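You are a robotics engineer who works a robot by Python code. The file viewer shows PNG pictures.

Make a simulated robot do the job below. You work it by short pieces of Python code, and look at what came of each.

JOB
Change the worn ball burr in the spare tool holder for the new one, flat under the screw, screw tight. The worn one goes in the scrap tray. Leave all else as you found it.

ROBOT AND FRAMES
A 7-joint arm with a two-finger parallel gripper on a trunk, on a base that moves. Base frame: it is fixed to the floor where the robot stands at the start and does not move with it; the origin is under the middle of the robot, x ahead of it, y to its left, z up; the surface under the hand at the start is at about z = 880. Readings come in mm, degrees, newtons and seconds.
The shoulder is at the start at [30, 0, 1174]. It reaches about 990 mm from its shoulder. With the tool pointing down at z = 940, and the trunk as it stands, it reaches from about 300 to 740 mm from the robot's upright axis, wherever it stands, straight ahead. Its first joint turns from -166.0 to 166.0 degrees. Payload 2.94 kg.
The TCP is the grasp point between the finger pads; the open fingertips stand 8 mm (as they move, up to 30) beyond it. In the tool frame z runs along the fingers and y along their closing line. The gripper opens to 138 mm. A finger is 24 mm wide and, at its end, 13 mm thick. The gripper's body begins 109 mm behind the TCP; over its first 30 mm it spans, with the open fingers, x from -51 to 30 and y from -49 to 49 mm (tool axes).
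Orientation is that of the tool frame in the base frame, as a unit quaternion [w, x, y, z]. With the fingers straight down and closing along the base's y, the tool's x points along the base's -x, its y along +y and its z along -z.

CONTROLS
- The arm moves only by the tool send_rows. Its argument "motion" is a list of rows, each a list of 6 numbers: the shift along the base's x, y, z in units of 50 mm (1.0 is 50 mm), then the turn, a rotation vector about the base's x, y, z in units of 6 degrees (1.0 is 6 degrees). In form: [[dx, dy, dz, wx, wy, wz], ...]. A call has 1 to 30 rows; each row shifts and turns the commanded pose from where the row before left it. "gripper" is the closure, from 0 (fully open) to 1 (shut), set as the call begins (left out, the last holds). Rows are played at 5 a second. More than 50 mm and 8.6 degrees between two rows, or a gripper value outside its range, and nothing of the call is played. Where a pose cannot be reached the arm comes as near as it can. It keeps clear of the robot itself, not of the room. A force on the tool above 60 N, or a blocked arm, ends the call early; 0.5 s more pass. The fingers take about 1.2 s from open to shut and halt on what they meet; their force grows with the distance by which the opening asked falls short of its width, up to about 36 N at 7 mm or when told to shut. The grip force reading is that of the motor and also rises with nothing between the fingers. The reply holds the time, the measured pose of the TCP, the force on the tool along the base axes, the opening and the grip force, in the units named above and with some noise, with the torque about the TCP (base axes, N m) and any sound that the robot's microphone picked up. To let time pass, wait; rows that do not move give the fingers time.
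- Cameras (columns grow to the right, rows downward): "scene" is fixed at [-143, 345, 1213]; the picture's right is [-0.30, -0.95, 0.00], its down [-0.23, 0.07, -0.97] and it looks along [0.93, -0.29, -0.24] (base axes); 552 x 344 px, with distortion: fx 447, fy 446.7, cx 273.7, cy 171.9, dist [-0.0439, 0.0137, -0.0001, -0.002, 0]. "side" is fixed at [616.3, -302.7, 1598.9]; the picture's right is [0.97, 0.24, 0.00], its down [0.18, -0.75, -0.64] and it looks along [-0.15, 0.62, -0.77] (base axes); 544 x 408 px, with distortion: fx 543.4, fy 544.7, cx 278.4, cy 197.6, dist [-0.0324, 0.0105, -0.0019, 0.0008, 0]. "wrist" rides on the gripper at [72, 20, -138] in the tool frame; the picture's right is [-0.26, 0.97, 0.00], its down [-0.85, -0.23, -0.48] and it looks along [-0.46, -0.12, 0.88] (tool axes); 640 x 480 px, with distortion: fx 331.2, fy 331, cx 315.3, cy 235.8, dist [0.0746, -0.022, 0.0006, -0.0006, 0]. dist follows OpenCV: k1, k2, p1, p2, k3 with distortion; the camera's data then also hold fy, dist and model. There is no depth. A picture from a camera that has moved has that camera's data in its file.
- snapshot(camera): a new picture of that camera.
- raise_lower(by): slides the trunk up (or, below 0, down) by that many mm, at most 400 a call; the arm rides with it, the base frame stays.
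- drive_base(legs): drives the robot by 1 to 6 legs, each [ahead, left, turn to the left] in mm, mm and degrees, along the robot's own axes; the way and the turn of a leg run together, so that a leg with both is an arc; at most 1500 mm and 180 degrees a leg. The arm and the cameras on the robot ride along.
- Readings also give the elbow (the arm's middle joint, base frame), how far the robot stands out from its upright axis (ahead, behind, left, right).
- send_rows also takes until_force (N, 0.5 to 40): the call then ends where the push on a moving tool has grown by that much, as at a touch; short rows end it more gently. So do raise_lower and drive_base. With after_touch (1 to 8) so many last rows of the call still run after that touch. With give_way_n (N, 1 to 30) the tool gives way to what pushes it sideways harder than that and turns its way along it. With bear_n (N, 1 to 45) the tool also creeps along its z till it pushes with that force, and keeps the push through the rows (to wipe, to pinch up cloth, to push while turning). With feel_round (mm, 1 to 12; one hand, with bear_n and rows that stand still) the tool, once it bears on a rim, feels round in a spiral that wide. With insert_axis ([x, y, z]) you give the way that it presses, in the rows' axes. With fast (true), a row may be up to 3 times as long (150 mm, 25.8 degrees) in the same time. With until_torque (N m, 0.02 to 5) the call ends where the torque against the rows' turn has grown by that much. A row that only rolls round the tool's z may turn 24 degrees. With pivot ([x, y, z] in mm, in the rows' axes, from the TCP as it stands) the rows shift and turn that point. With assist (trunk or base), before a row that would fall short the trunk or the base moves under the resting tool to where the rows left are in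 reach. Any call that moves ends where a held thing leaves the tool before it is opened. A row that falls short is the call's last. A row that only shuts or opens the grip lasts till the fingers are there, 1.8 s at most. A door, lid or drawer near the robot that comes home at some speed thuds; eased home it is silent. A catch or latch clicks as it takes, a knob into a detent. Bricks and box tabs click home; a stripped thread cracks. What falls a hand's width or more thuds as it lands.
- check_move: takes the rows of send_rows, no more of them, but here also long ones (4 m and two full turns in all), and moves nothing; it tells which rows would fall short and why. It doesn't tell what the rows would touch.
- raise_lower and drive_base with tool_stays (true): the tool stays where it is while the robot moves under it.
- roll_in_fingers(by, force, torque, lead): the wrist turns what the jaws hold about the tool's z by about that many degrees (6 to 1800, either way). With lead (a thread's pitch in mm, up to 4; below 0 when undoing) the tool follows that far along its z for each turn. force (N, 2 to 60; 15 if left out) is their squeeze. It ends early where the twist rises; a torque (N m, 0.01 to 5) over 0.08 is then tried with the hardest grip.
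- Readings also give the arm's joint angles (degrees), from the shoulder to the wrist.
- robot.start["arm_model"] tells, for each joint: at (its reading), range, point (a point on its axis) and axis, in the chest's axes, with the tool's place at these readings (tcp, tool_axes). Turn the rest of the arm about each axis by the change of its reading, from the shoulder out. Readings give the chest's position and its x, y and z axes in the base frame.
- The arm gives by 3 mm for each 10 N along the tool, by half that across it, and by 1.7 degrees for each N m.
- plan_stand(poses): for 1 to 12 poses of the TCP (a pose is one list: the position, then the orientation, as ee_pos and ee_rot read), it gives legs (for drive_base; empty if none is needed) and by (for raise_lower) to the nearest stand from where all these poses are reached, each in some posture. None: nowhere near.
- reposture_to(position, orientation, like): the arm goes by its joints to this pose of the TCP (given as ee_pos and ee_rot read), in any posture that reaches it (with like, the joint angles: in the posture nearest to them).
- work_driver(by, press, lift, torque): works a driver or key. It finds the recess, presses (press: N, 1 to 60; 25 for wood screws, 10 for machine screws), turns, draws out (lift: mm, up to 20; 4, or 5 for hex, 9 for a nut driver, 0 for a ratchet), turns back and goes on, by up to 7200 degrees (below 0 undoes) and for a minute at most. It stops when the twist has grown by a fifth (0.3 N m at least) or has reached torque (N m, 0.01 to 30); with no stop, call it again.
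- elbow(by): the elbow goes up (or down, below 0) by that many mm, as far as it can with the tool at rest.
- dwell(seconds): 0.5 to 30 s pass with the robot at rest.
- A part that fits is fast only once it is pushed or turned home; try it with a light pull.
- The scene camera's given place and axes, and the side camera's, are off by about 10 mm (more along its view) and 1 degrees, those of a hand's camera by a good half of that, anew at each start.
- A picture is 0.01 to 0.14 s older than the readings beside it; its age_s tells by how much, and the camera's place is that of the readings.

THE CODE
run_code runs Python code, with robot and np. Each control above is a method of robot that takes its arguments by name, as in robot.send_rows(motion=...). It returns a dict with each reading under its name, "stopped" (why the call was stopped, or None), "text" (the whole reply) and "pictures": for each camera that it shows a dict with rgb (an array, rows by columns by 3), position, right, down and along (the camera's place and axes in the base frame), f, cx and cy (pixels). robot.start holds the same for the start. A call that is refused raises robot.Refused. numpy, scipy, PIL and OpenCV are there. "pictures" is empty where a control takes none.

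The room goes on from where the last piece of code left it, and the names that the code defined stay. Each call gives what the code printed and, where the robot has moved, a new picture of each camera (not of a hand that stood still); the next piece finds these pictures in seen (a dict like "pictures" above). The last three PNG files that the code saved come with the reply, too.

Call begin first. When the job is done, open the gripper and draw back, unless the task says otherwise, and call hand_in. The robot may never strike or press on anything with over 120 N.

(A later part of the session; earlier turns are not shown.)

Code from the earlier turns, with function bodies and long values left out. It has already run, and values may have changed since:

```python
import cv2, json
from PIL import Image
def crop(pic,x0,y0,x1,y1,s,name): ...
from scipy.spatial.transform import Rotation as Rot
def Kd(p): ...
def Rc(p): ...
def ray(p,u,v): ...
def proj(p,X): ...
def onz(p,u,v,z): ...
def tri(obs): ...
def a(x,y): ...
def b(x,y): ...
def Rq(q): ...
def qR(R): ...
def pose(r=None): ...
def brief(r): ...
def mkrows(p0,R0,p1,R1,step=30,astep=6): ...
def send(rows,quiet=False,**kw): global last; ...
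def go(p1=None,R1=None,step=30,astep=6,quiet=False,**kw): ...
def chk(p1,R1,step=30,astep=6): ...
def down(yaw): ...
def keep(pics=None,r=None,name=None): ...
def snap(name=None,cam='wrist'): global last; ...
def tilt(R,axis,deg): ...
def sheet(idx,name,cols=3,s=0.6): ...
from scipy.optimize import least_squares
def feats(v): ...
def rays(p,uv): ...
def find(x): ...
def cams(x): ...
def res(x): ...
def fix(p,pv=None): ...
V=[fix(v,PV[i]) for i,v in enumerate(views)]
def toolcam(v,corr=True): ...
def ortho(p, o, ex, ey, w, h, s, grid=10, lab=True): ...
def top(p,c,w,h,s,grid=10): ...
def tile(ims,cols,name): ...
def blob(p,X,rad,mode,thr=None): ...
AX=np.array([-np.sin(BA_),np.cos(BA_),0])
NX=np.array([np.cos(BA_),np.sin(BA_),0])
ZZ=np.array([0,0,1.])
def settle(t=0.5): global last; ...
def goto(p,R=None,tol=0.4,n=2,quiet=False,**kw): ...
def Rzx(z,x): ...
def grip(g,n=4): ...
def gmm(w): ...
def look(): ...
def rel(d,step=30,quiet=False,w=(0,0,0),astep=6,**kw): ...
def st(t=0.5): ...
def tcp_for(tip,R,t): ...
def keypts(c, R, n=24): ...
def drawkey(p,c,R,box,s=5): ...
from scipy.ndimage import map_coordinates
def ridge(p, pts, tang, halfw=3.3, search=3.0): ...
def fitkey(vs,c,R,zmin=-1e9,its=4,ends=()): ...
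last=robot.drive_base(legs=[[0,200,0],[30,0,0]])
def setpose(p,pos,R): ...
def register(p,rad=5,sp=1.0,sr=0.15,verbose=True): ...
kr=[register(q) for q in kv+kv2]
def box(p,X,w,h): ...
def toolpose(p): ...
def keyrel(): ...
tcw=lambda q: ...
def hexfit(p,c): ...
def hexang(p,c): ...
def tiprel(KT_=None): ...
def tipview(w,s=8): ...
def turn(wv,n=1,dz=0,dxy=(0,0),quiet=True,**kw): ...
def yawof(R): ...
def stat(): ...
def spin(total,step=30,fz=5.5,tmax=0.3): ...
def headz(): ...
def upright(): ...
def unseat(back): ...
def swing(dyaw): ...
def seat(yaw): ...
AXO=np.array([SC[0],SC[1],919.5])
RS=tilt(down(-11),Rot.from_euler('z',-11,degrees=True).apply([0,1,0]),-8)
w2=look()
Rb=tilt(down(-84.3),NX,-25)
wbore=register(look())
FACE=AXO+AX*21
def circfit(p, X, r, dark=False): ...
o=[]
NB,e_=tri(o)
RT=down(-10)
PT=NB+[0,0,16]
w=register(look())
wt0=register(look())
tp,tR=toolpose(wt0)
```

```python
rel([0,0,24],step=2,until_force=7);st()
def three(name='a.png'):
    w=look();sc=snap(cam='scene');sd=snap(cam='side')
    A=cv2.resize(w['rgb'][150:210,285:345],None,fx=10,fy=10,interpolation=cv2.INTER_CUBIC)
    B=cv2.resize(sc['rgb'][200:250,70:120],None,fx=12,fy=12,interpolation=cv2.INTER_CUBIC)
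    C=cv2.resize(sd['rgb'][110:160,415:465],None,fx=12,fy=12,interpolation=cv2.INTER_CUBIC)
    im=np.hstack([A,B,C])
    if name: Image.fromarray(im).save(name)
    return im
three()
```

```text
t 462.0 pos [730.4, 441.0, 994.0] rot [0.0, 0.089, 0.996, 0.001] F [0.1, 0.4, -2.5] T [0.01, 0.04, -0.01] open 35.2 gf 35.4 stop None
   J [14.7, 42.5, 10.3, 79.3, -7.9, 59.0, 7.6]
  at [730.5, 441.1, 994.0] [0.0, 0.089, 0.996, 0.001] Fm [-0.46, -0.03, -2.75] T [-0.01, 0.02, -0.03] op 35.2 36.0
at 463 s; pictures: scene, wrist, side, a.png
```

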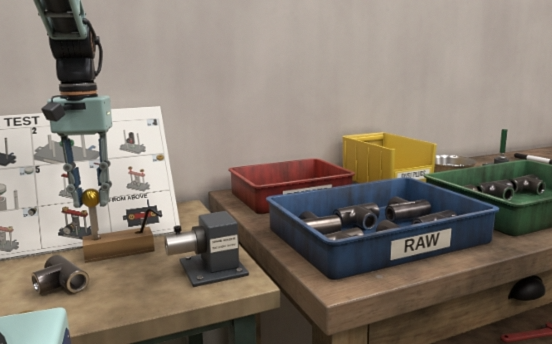

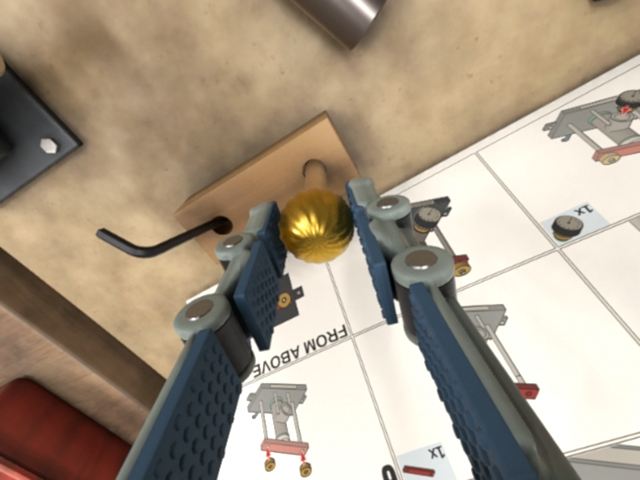

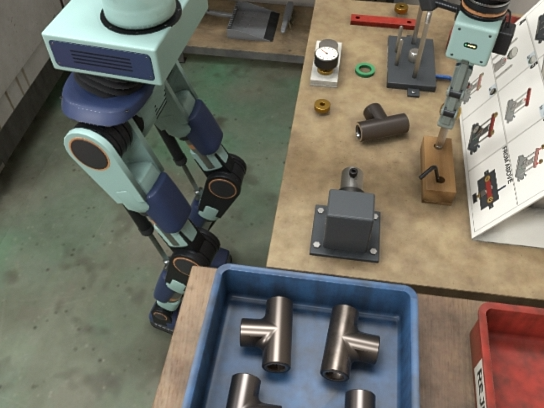

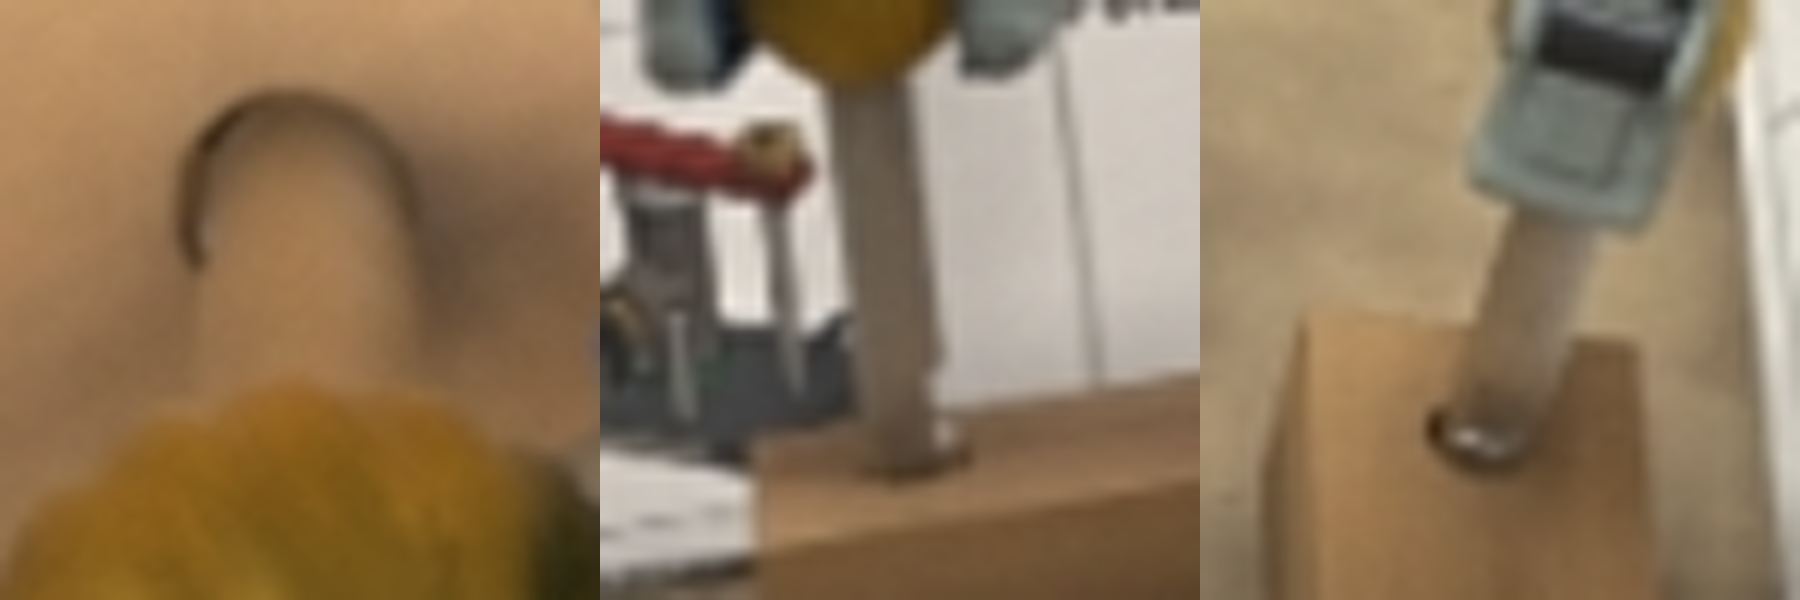

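```python
rel([-0.7,0,1.5],quiet=True);st()
ims=[]
for k in range(3):
    rel([0,0,0],w=[0,0,-29],astep=5,until_force=4,quiet=True);print(last['stopped']);st()
    ims.append(three(None))
Image.fromarray(np.vstack(ims)).resize((1200,1200)).save('a.png')
```

```text
at [728.7, 441.3, 995.2] [0.0, 0.089, 0.996, 0.002] Fm [-0.39, -0.31, -2.43] T [-0.01, 0.0, -0.03] op 35.2 35.9
None
  at [729.0, 441.5, 995.5] [-0.002, 0.335, 0.942, 0.0] Fm [-0.14, 0.13, -2.7] T [0.01, -0.01, -0.03] op 35.2 35.7
None
  at [729.5, 442.2, 996.3] [-0.001, 0.557, 0.83, 0.002] Fm [-0.07, 0.36, -2.88] T [0.0, -0.02, -0.02] op 35.2 35.9
None
  at [729.1, 441.7, 995.6] [0.0, 0.748, 0.664, -0.001] Fm [-0.01, -0.08, -2.53] T [-0.03, -0.03, -0.03] op 35.2 36.1
at 470 s; pictures: scene, wrist, side, a.png
```

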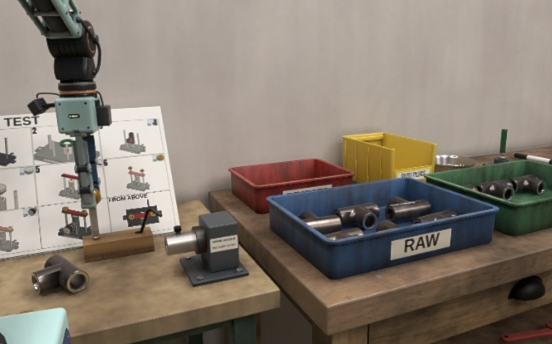

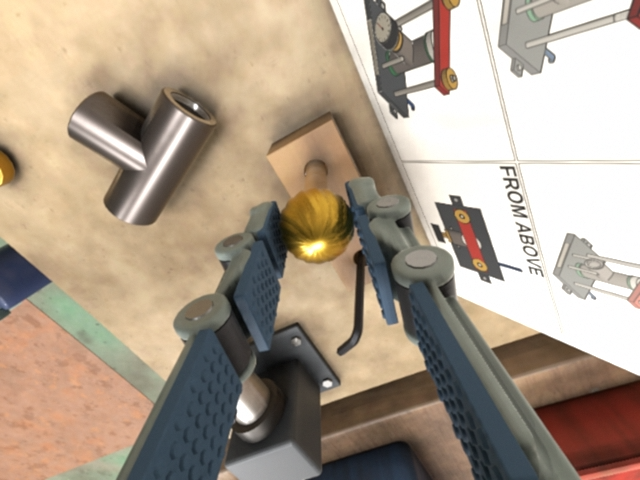

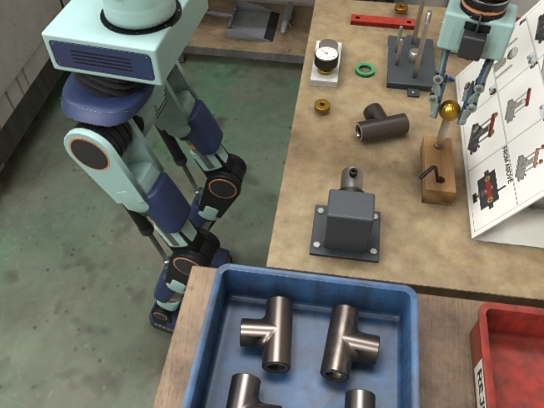

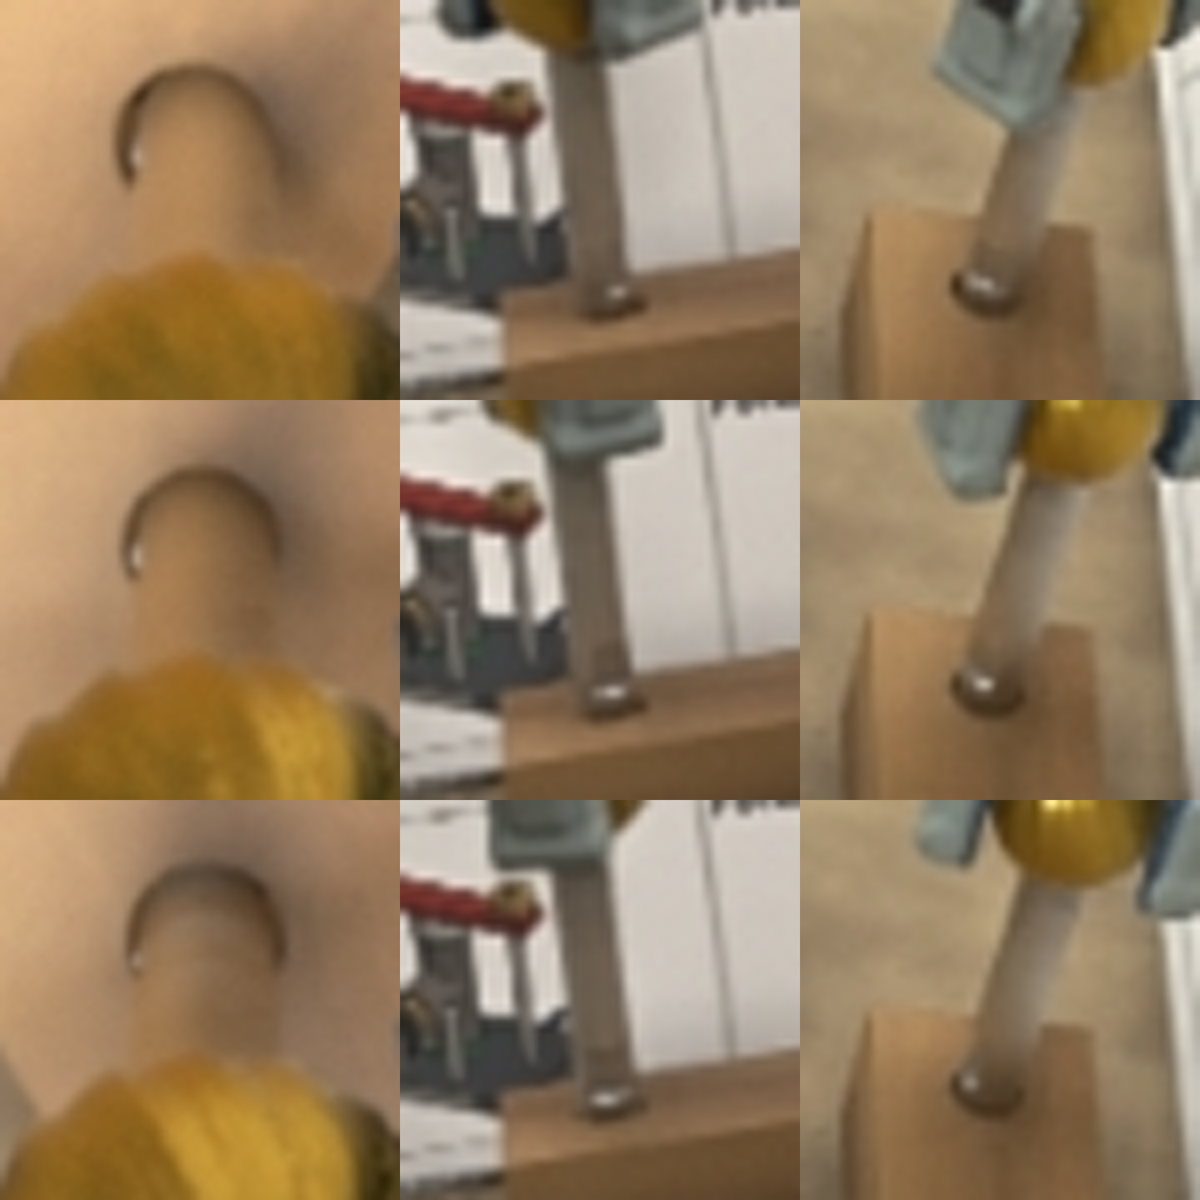

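```python
rel([-0.7,-0.5,-20],step=2,until_force=5);st()
if not last['stopped']:
    rel([0,0,-7],step=0.8,until_force=3);st()
grip(gmm(42),3);grip(gmm(56),3)
rel([0,0,75],step=10,until_force=4);st()
w=register(look())
X,r_=circfit(w,NB,17);print(X,r_)
```

```text
t 472.6 pos [728.6, 441.4, 974.6] rot [0.0, 0.748, 0.664, -0.001] F [0.9, 0.0, -2.8] T [-0.01, -0.06, -0.02] open 35.2 gf 35.5 stop None
   J [2.4, 43.5, -8.8, 80.6, 7.1, 56.5, 84.6]
  at [728.7, 441.4, 975.0] [0.0, 0.748, 0.664, -0.001] Fm [0.3, 0.05, -2.84] T [-0.03, -0.08, -0.02] op 35.2 36.0
t 475.5 pos [728.1, 441.1, 971.3] rot [0.001, 0.748, 0.663, -0.001] F [1.0, 0.7, -2.8] T [0.0, -0.05, 0.02] open 35.2 gf 35.8 stop stopped in row 9: the force on the tool changed by as much as was asked; the commanded pose now lies on the row's line, as far along as the tool got
   J [2.5, 43.8, -8.7, 80.8, 7.2, 55.9, 84.4]
  at [727.8, 441.0, 971.3] [0.001, 0.748, 0.663, 0.001] Fm [1.23, 0.56, -2.82] T [0.09, -0.13, -0.03] op 35.2 35.6
opening 41.9 gf 0.0 F [-0.37, -0.15, 0.05]
opening 56.0 gf 0.0 F [-0.06, 0.0, 0.05]
t 483.3 pos [726.9, 441.3, 1044.3] rot [0.001, 0.748, 0.663, 0.001] F [-0.5, -0.5, -1.0] T [0.01, 0.03, 0.0] open 56.0 gf 0.1 stop None
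   J [2.0, 38.4, -9.6, 77.5, 6.6, 64.5, 84.8]
  at [726.8, 441.3, 1044.2] [0.0, 0.748, 0.663, 0.001] Fm [-0.32, 0.22, 0.09] T [0.03, 0.02, 0.0] op 56.0 0.0
reg n 55 d [-1.22 -0.09 -0.6   0.05 -0.1  -0.16] med 0.407366620974301
[726.09 440.55 954.92] 16.582884499907163
at 484 s; pictures: scene, wrist, side
```

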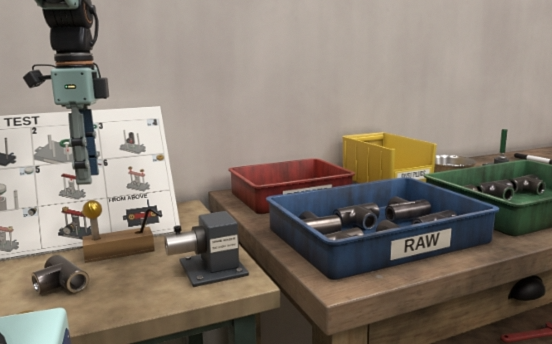

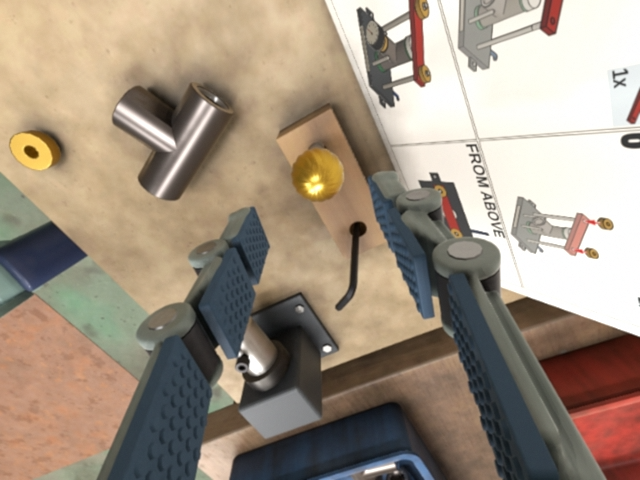

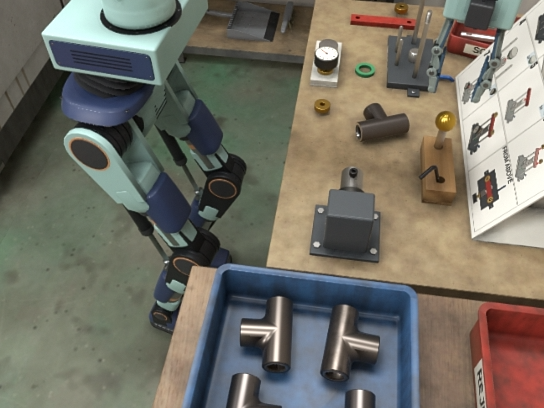

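```python
az=np.radians(8);h=np.array([np.cos(az),np.sin(az),0]);e=np.radians(25)
RN=Rzx(np.cos(e)*h-np.sin(e)*ZZ,-ZZ);zn=RN.apply([0,0,1])
G=np.array([726.8,440.7,920.9]);PN=G-zn*20
go([680,430,1060],down(8),gripper=gmm(42),astep=7)
p0,R0=pose()
print(robot.check_move(motion=mkrows(p0,R0,PN-zn*45+[0,0,70],RN)+mkrows(PN-zn*45+[0,0,70],RN,PN-zn*45,RN)+mkrows(PN-zn*45,RN,PN,RN))['text'])
go(PN-zn*45+[0,0,70],RN,astep=4);st();print(last['elbow'])
```

```text
t 487.2 pos [679.7, 429.0, 1062.0] rot [0.0, -0.072, 0.997, 0.001] F [0.6, -0.1, -0.1] T [-0.02, -0.01, 0.01] open 41.7 gf 0.0 stop None
   J [18.5, 30.8, 11.7, 87.6, -6.6, 62.4, -13.1]
every row is in reach
t 491.0 pos [669.3, 431.5, 1019.0] rot [0.536, -0.055, 0.842, 0.037] F [-0.1, -0.2, 0.4] T [-0.02, -0.02, -0.01] open 41.7 gf 0.0 stop None
   J [81.7, 56.1, 63.8, 141.0, -7.0, -38.3, -53.7]
  at [669.4, 431.1, 1018.9] [0.534, -0.055, 0.843, 0.037] Fm [0.27, 0.0, -0.07] T [-0.01, 0.01, -0.01] op 41.7 0.0
[230.9, 221.4, 1361.9]
at 491 s; pictures: scene, wrist, side
```

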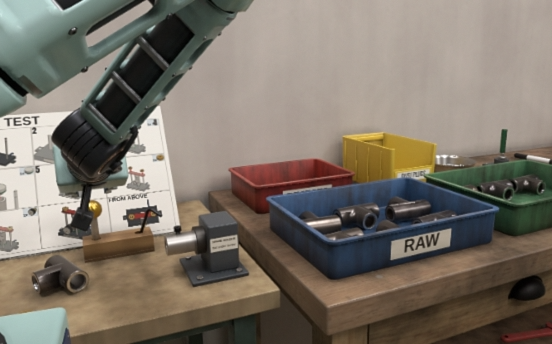

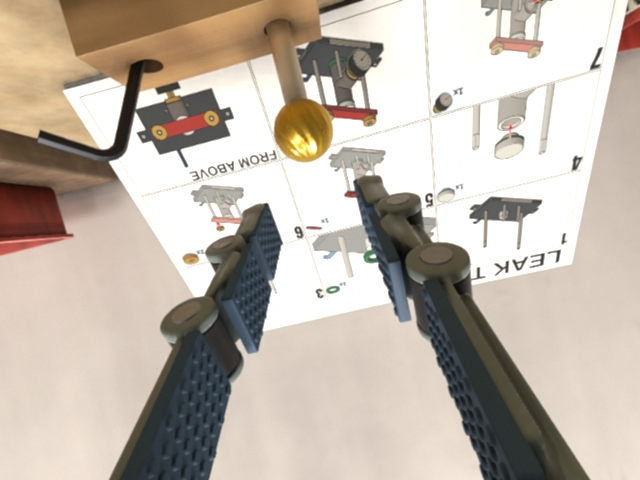

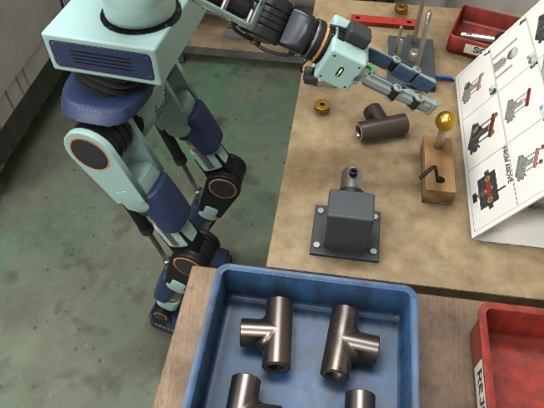

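```python
go(PN-zn*40,RN,step=8,until_force=4);st();print(last['elbow'])
w=register(look());tp,tR=toolpose(w);print('G in tool',tR.inv().apply(G-tp),(tR*RN.inv()).as_rotvec(degrees=True))
X,r_=circfit(w,NB,17);print(X,r_)
tile([ortho(w,G,np.cross(h,ZZ),-ZZ,80,120,7,5)],1,'a.png')
```

```text
t 494.9 pos [672.6, 433.8, 945.6] rot [0.538, -0.059, 0.84, 0.037] F [0.8, 0.0, -0.9] T [0.0, -0.03, 0.01] open 41.7 gf 0.1 stop None
   J [76.9, 68.3, 54.2, 137.4, -15.8, -44.1, -57.5]
  at [672.7, 433.8, 945.5] [0.538, -0.059, 0.84, 0.037] Fm [0.04, 0.24, -0.06] T [-0.02, 0.01, 0.0] op 41.7 0.0
[254.6, 193.6, 1291.3]
reg n 8 d [-0.93 -0.1  -1.13 -0.05  0.01 -0.04] med 0.20055134560512045
G in tool [-2.34 -0.92 62.64] [-0.01 -0.33 -0.1 ]
[726.97 440.6  955.47] 16.99191038727411
at 495 s; pictures: scene, wrist, side, a.png
```

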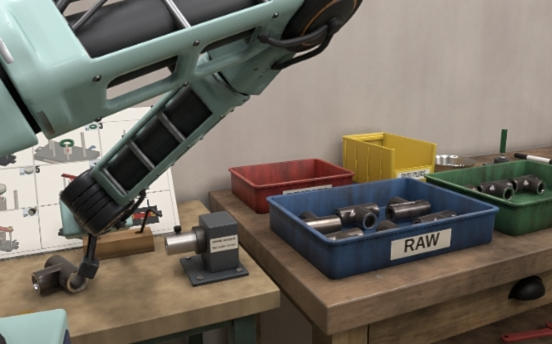

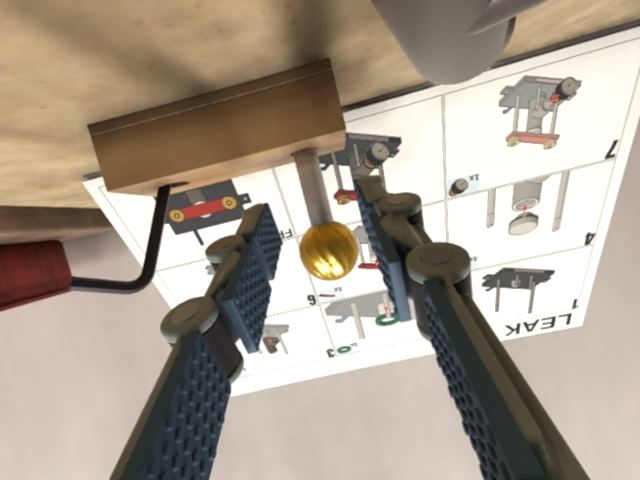

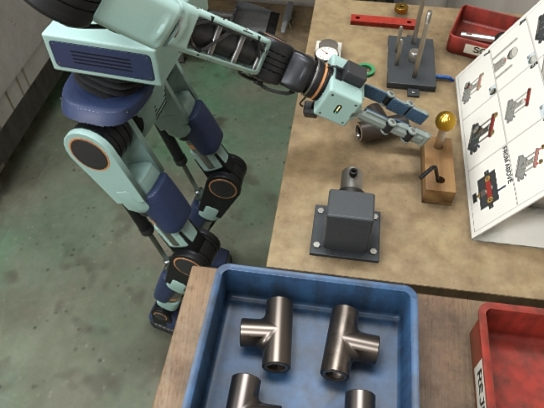

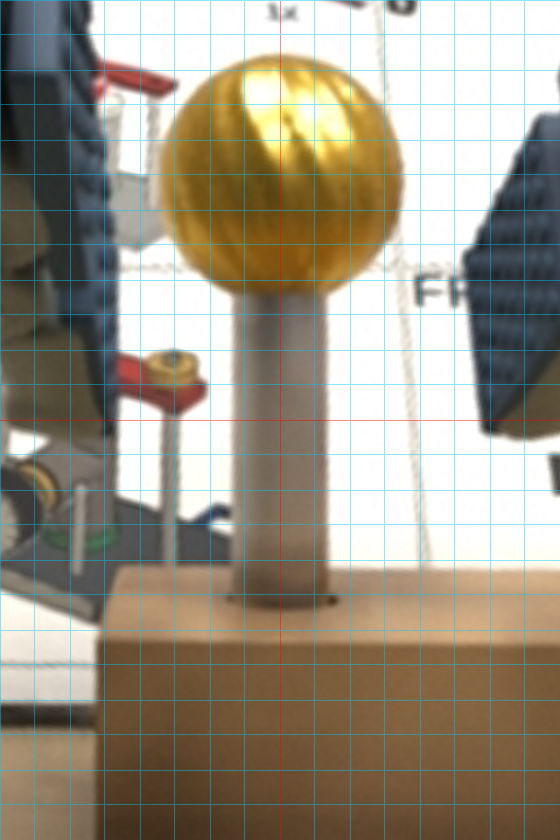

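```python
k=tR.inv().apply(G-tp)
rel(tR.apply(k-[0,0,32]),step=4,until_force=3);st()
w=register(look());tp,tR=toolpose(w);k=tR.inv().apply(G-tp);print('G in tool',k)
X,r_=circfit(w,NB,17);print('ball',X,r_)
rel(tR.apply(k-[0,0,19.5]),step=3,until_force=3);st()
w=register(look());tp,tR=toolpose(w);k=tR.inv().apply(G-tp);print('G in tool',k)
X,r_=circfit(w,NB,17);print('ball',X,r_)
tile([ortho(w,G,np.cross(h,ZZ),-ZZ,80,120,7,5)],1,'a.png')
```

```text
t 497.4 pos [702.8, 439.1, 934.0] rot [0.538, -0.059, 0.84, 0.037] F [0.6, 0.0, -0.4] T [0.0, 0.03, 0.0] open 41.7 gf 0.0 stop None
   J [72.5, 70.6, 53.8, 132.1, -14.2, -43.5, -57.9]
  at [702.5, 439.2, 933.9] [0.538, -0.059, 0.84, 0.037] Fm [0.04, -0.17, 0.13] T [-0.01, -0.03, -0.01] op 41.7 0.1
reg n 9 d [ 0.26 -0.1   0.17  0.15 -0.02  0.01] med 0.3961087529880274
G in tool [ 0.25 -0.27 29.28]
ball [727.   440.29 955.11] 17.101408407293448
t 499.1 pos [712.1, 438.3, 928.9] rot [0.538, -0.059, 0.84, 0.038] F [0.1, -0.5, 0.2] T [-0.01, -0.03, 0.01] open 41.7 gf 0.0 stop None
   J [71.2, 71.3, 53.5, 130.5, -14.2, -43.2, -57.7]
  at [712.1, 438.2, 929.2] [0.538, -0.059, 0.84, 0.037] Fm [0.27, -0.3, -0.2] T [0.01, 0.01, 0.02] op 41.7 0.1
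reg n 11 d [-0.91 -0.05  0.27 -0.06 -0.02 -0.02] med 0.32166571251894993
G in tool [ 0.08  0.28 19.25]
ball [727.01 440.4  955.04] 17.225719033815015
at 500 s; pictures: scene, wrist, side, a.png
```

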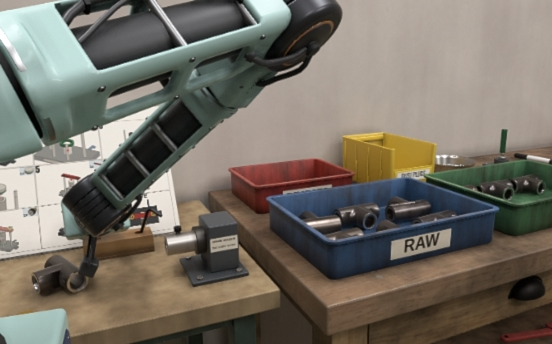

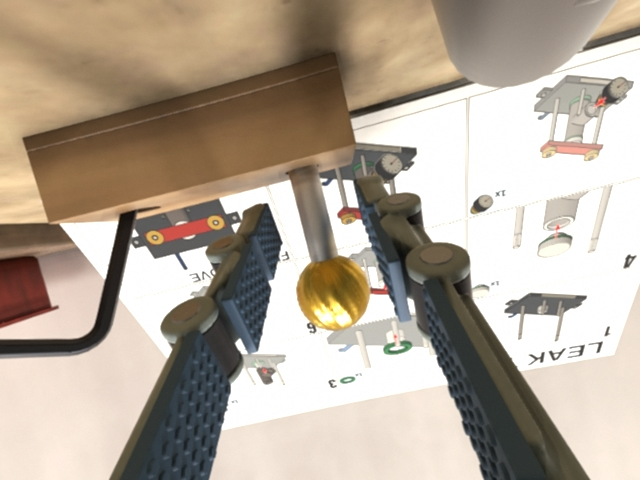

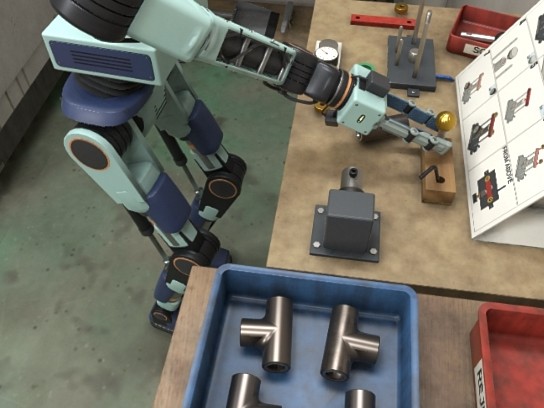

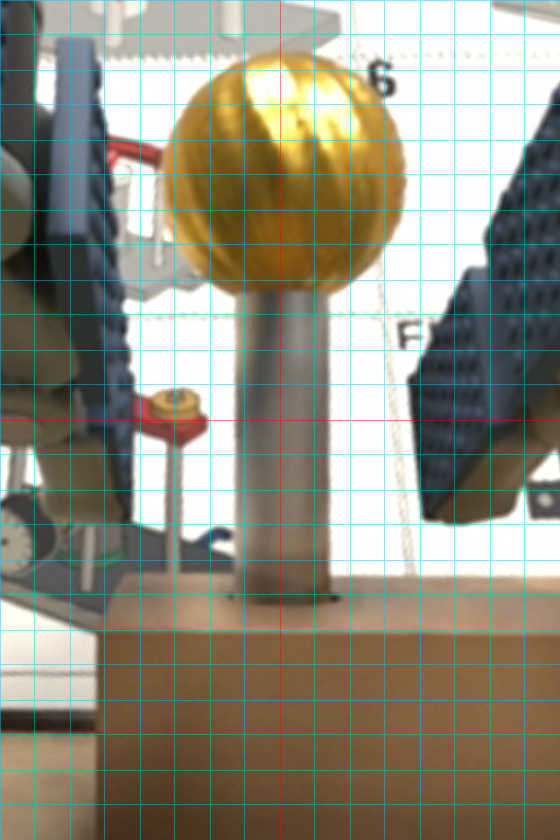

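```python
grip(gmm(20),3);grip(1.0,5);st()
wn0=register(look());tp,tR=toolpose(wn0)
BB_t=tR.inv().apply(np.array([726.9,440.4,955.0])-tp);BD_t=tR.inv().apply([0,0,-1]);print(BB_t,BD_t)
rel([0,0,14],step=2,until_force=9);st()
rel([0,0,30],step=3,until_force=6);st()
wn=look();q=tcw(wn)
BU_t=np.cross(BD_t,[0,1,0]);BU_t*=-np.sign(BU_t[2]);print(BU_t)
tile([ortho(q,BB_t+BD_t*66+BU_t*4.9,BD_t,np.array([0,1,0]),60,30,20,0),ortho(q,BB_t+BD_t*66+BU_t*4.9,BD_t,np.array([0,1,0]),60,30,20,5)],1,'a.png')
```

```text
opening 19.8 gf 0.0 F [0.31, 0.18, -0.13]
opening 14.1 gf 36.3 F [-0.24, -0.22, 0.31]
  at [712.2, 438.3, 929.2] [0.538, -0.059, 0.84, 0.037] Fm [0.1, -0.25, -0.21] T [0.0, 0.0, -0.02] op 14.1 35.9
reg n 12 d [-1.24 -0.07  0.61  0.15 -0.01  0.01] med 0.4029316889817096
[-30.86  -0.06   5.53] [ 0.91 -0.    0.42]
t 505.4 pos [712.1, 438.1, 943.5] rot [0.537, -0.059, 0.84, 0.037] F [-0.4, -0.2, -3.0] T [0.02, 0.01, -0.04] open 14.1 gf 35.5 stop None
   J [71.7, 68.9, 54.7, 131.3, -12.8, -42.3, -57.0]
  at [712.1, 438.1, 943.5] [0.538, -0.059, 0.84, 0.037] Fm [0.76, 0.2, -2.39] T [-0.03, 0.05, -0.03] op 14.1 35.1
t 508.3 pos [709.3, 439.1, 974.6] rot [0.537, -0.059, 0.841, 0.037] F [0.2, -0.6, -3.2] T [-0.01, 0.0, -0.02] open 14.1 gf 36.1 stop None
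   J [72.9, 64.2, 57.9, 133.2, -8.9, -40.7, -56.4]
  at [709.4, 439.1, 974.4] [0.537, -0.059, 0.841, 0.037] Fm [0.09, -0.18, -2.59] T [0.01, 0.06, -0.02] op 14.1 35.7
[ 0.42 -0.   -0.91]
at 509 s; pictures: scene, wrist, side, a.png
```

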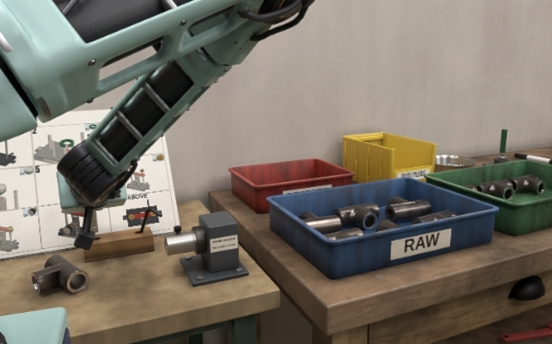

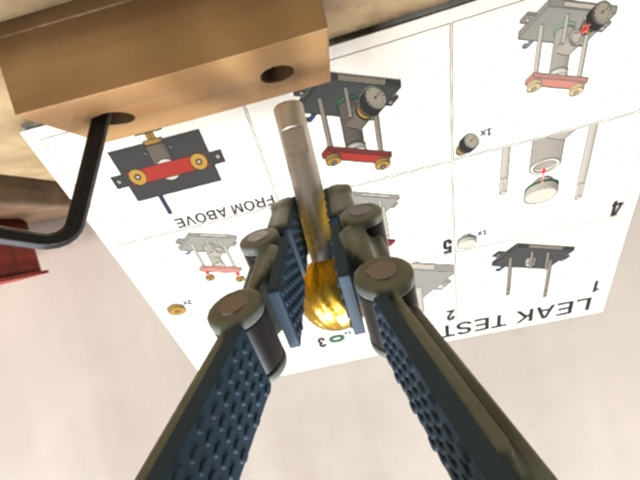

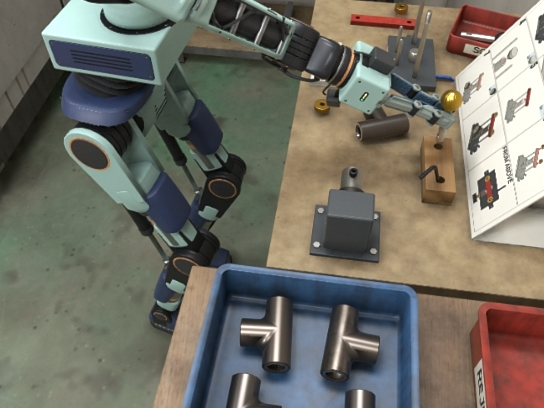

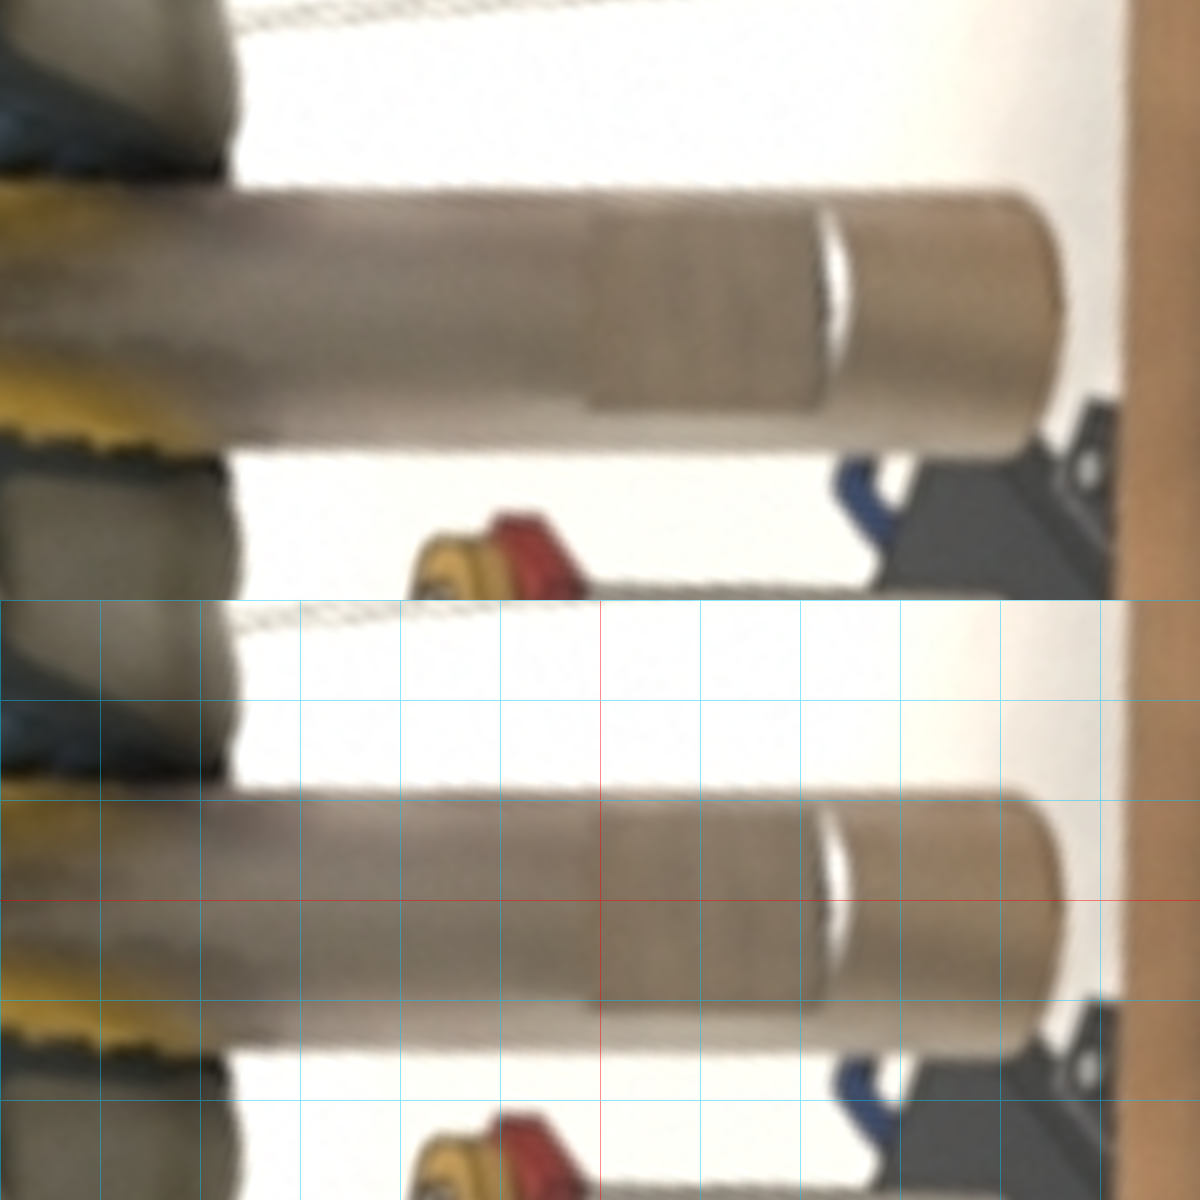

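```python
BB_t=BB_t+[0,0.5,0];BE_t=BB_t+BD_t*89.3
def Rburr(d_t,u_t,d,u):
    A=np.c_[d_t,u_t,np.cross(d_t,u_t)];B=np.c_[d,u,np.cross(d,u)];return Rot.from_matrix(B@np.linalg.inv(A))
BU_t/=np.linalg.norm(BU_t)
RI=Rburr(BD_t,BU_t,-AX,ZZ);print(RI.apply([0,0,1]),yawof(RI))
AXO[2]=919.4
PI=tcp_for(AXO+AX*(22+12),RI,BE_t);print(PI)
rel([-15,0,70],step=15,quiet=True)
go([650,420,1060],down(15),astep=4)
go(PI+[0,0,90],RI,astep=5);st()
go(PI+[0,0,0],RI,step=8,until_force=4);st()
wi=register(look());tp,tR=toolpose(wi)
def endrel(tp,tR):
    d=tp+tR.apply(BE_t)-AXO;ax=tR.apply(BD_t);up=tR.apply(BU_t)
    print('end: along %.2f side %.2f up %.2f | yaw err %.2f pitch err %.2f roll %.2f'%(d@AX,d@NX,d[2],57.3*ax@NX,57.3*ax[2],57.3*up@NX));return d
endrel(tp,tR)
q=tcw(wi)
tile([ortho(q,BB_t+BD_t*66+BU_t*4.9,BD_t,np.array([0,1,0]),60,30,20,0),ortho(q,BB_t+BD_t*66+BU_t*4.9,BD_t,np.array([0,1,0]),60,30,20,5)],1,'a.png')
crop(snap(cam='scene'),100,200,220,280,9,'b.png')
```

```text
[ 0.04 -0.41 -0.91] 95.51758273755259
[583.17 391.92 937.25]
t 514.2 pos [647.5, 420.4, 1060.5] rot [0.002, -0.131, 0.991, -0.001] F [0.2, -0.3, -2.9] T [0.0, 0.03, -0.01] open 14.1 gf 36.1 stop None
   J [22.7, 26.5, 14.6, 95.1, -7.5, 59.1, -20.4]
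t 518.3 pos [586.4, 393.2, 1026.1] rot [0.143, 0.723, -0.657, 0.158] F [-0.4, -0.5, -2.5] T [-0.05, 0.0, 0.02] open 14.1 gf 36.0 stop None
   J [18.6, 20.8, 19.2, 116.1, -42.6, 49.9, -66.2]
  at [586.4, 393.2, 1026.3] [0.143, 0.723, -0.657, 0.158] Fm [0.11, 0.06, -3.36] T [-0.03, 0.01, 0.0] op 14.1 35.8
t 522.8 pos [580.5, 388.9, 937.8] rot [0.143, 0.723, -0.657, 0.158] F [-0.3, -0.2, -3.1] T [-0.05, 0.01, -0.05] open 14.1 gf 35.6 stop None
   J [14.2, 30.7, 13.6, 119.3, -53.4, 40.3, -53.2]
  at [580.6, 389.0, 938.2] [0.143, 0.723, -0.657, 0.158] Fm [0.13, 0.3, -3.03] T [-0.01, -0.01, -0.02] op 14.1 35.9
reg n 30 d [ 0.25 -1.25 -0.21  0.08 -0.   -0.04] med 0.30829248684074173
end: along 32.28 side -2.70 up 1.44 | yaw err 0.04 pitch err -0.09 roll -0.06
at 523 s; pictures: scene, wrist, side, a.png, b.png
```

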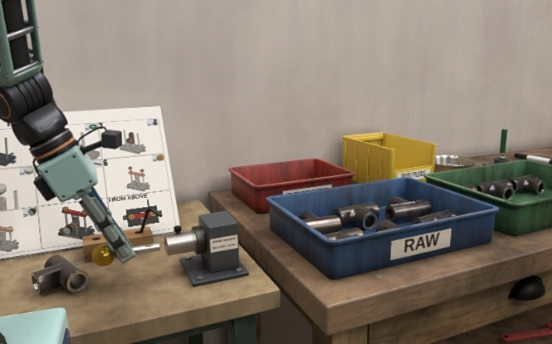

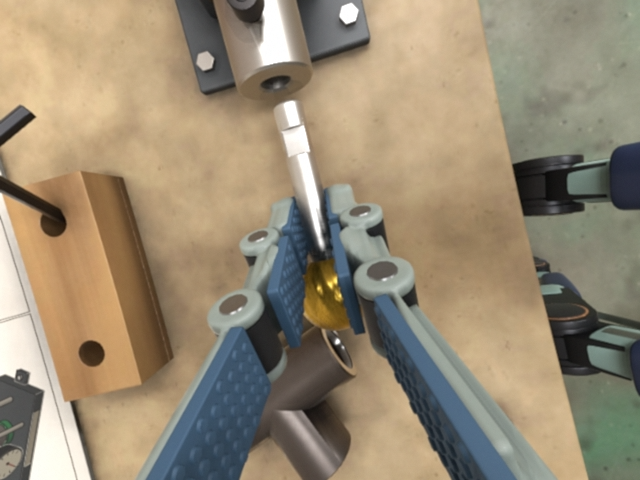

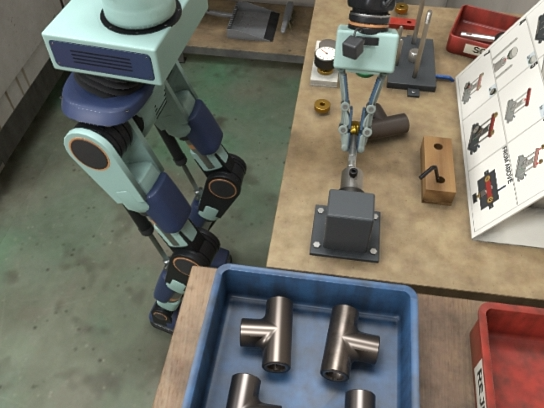

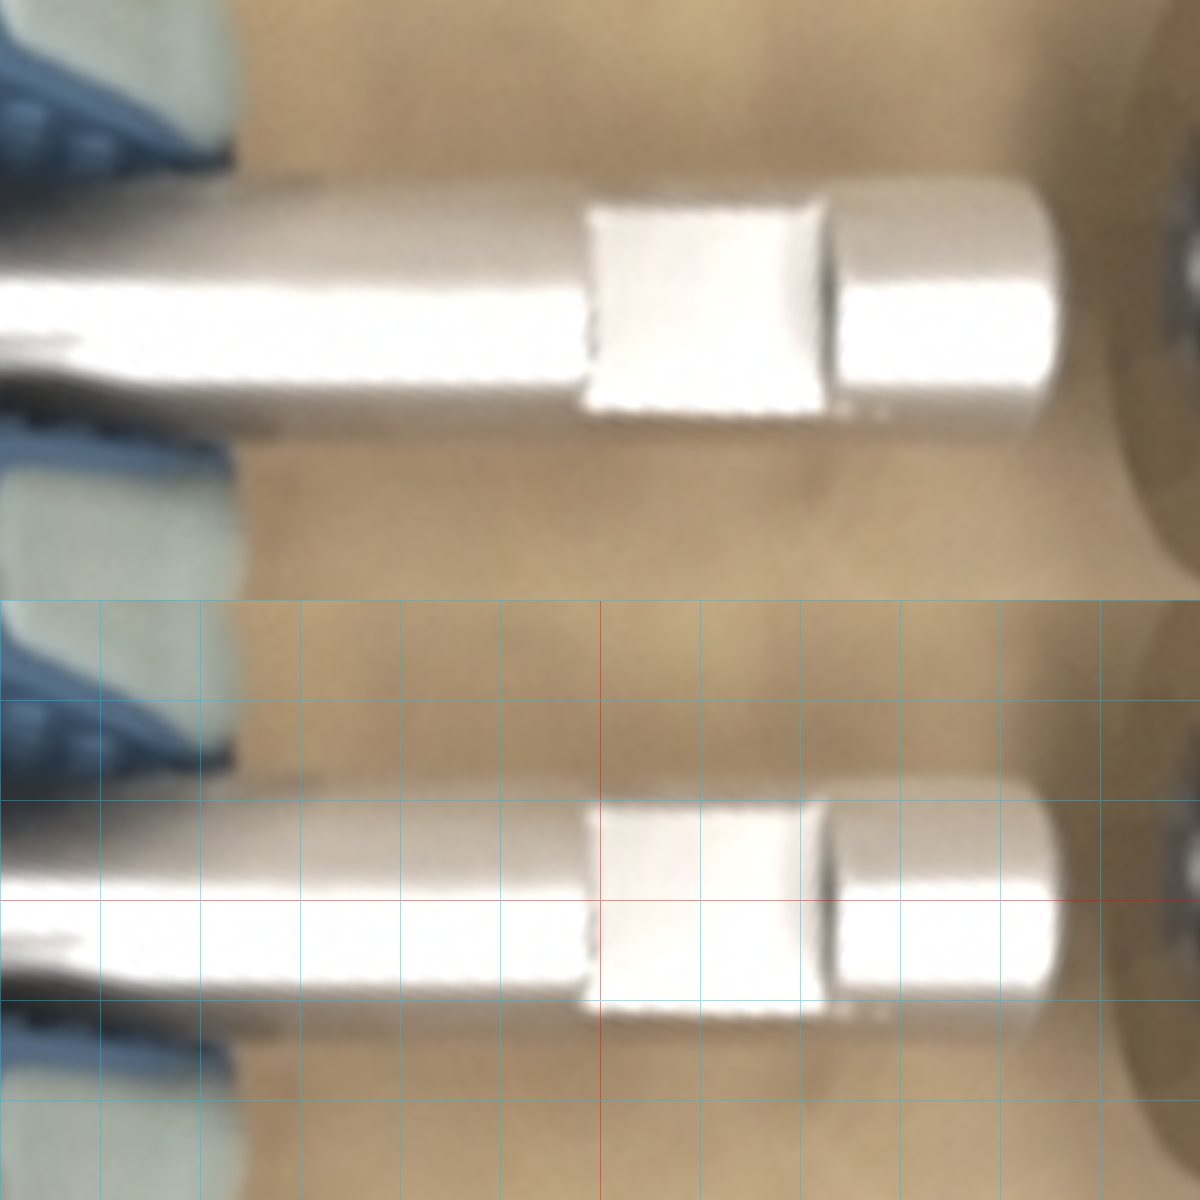

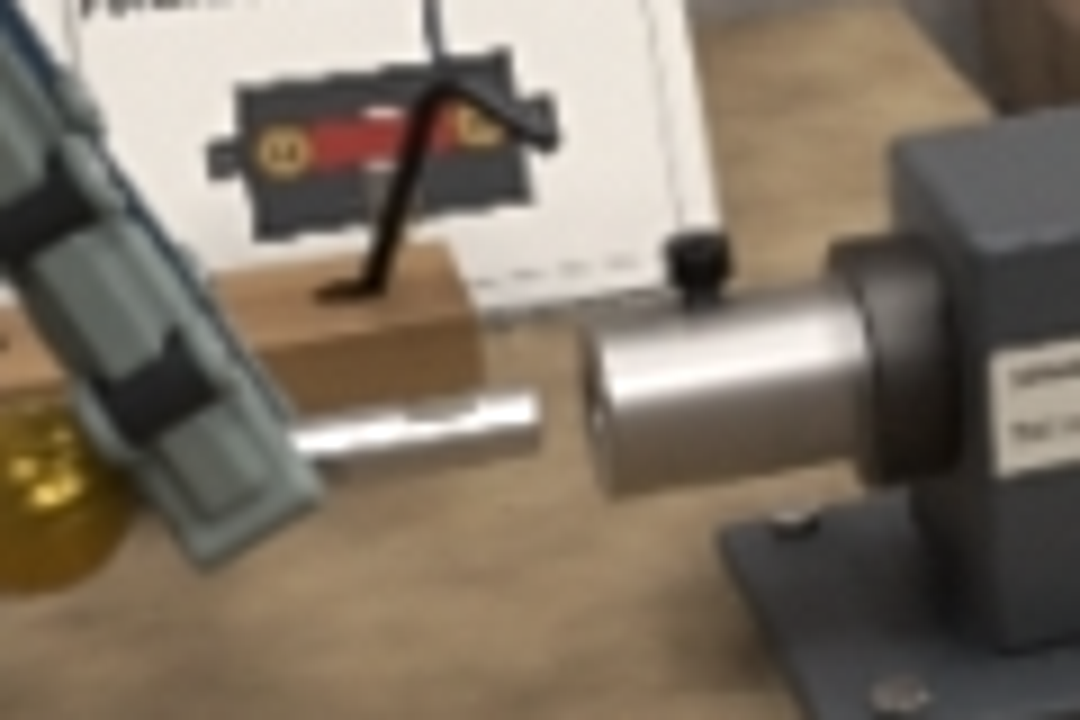

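```python
def endlook():
    w=register(look());tp,tR=toolpose(w);return w,endrel(tp,tR),tR
d=tp+tR.apply(BE_t)-AXO
rel(AX*25-d,step=2,until_force=3);st()
w,d,tR=endlook()
if np.hypot(d@NX,d[2])>0.6:
    rel((AX*24-d)*0.8,step=2,until_force=3);st();w,d,tR=endlook()
tile([ortho(w,AXO+AX*30,AX,NX,70,44,14,5)],1,'a.png')
crop(snap(cam='scene'),130,220,200,270,14,'b.png')
```

```text
t 524.6 pos [585.3, 382.4, 936.9] rot [0.143, 0.723, -0.657, 0.158] F [0.4, 0.1, -2.8] T [-0.07, 0.01, 0.0] open 14.1 gf 36.2 stop None
   J [14.7, 31.5, 13.3, 118.4, -53.6, 40.0, -53.9]
  at [585.4, 382.6, 937.0] [0.143, 0.723, -0.657, 0.158] Fm [-0.27, -0.08, -2.57] T [-0.04, 0.02, 0.0] op 14.1 35.5
reg n 36 d [ 0.25 -0.07  0.89  0.11  0.05  0.02] med 0.3561005617206092
end: along 26.01 side 0.97 up -1.14 | yaw err 0.05 pitch err -0.10 roll -0.15
t 525.8 pos [584.5, 382.1, 937.5] rot [0.143, 0.723, -0.657, 0.158] F [0.2, -0.6, -2.4] T [-0.02, -0.01, 0.0] open 14.1 gf 35.9 stop None
   J [14.9, 31.2, 13.3, 118.6, -53.5, 40.0, -54.1]
  at [584.7, 382.0, 937.7] [0.143, 0.723, -0.657, 0.158] Fm [-0.08, 0.52, -3.3] T [-0.03, 0.01, 0.01] op 14.1 35.9
reg n 30 d [-0.17 -0.38  0.16 -0.    0.04  0.  ] med 0.21659003862038162
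end: along 25.06 side -0.22 up 0.32 | yaw err 0.03 pitch err -0.00 roll -0.15
at 526 s; pictures: scene, wrist, side, a.png, b.png
```

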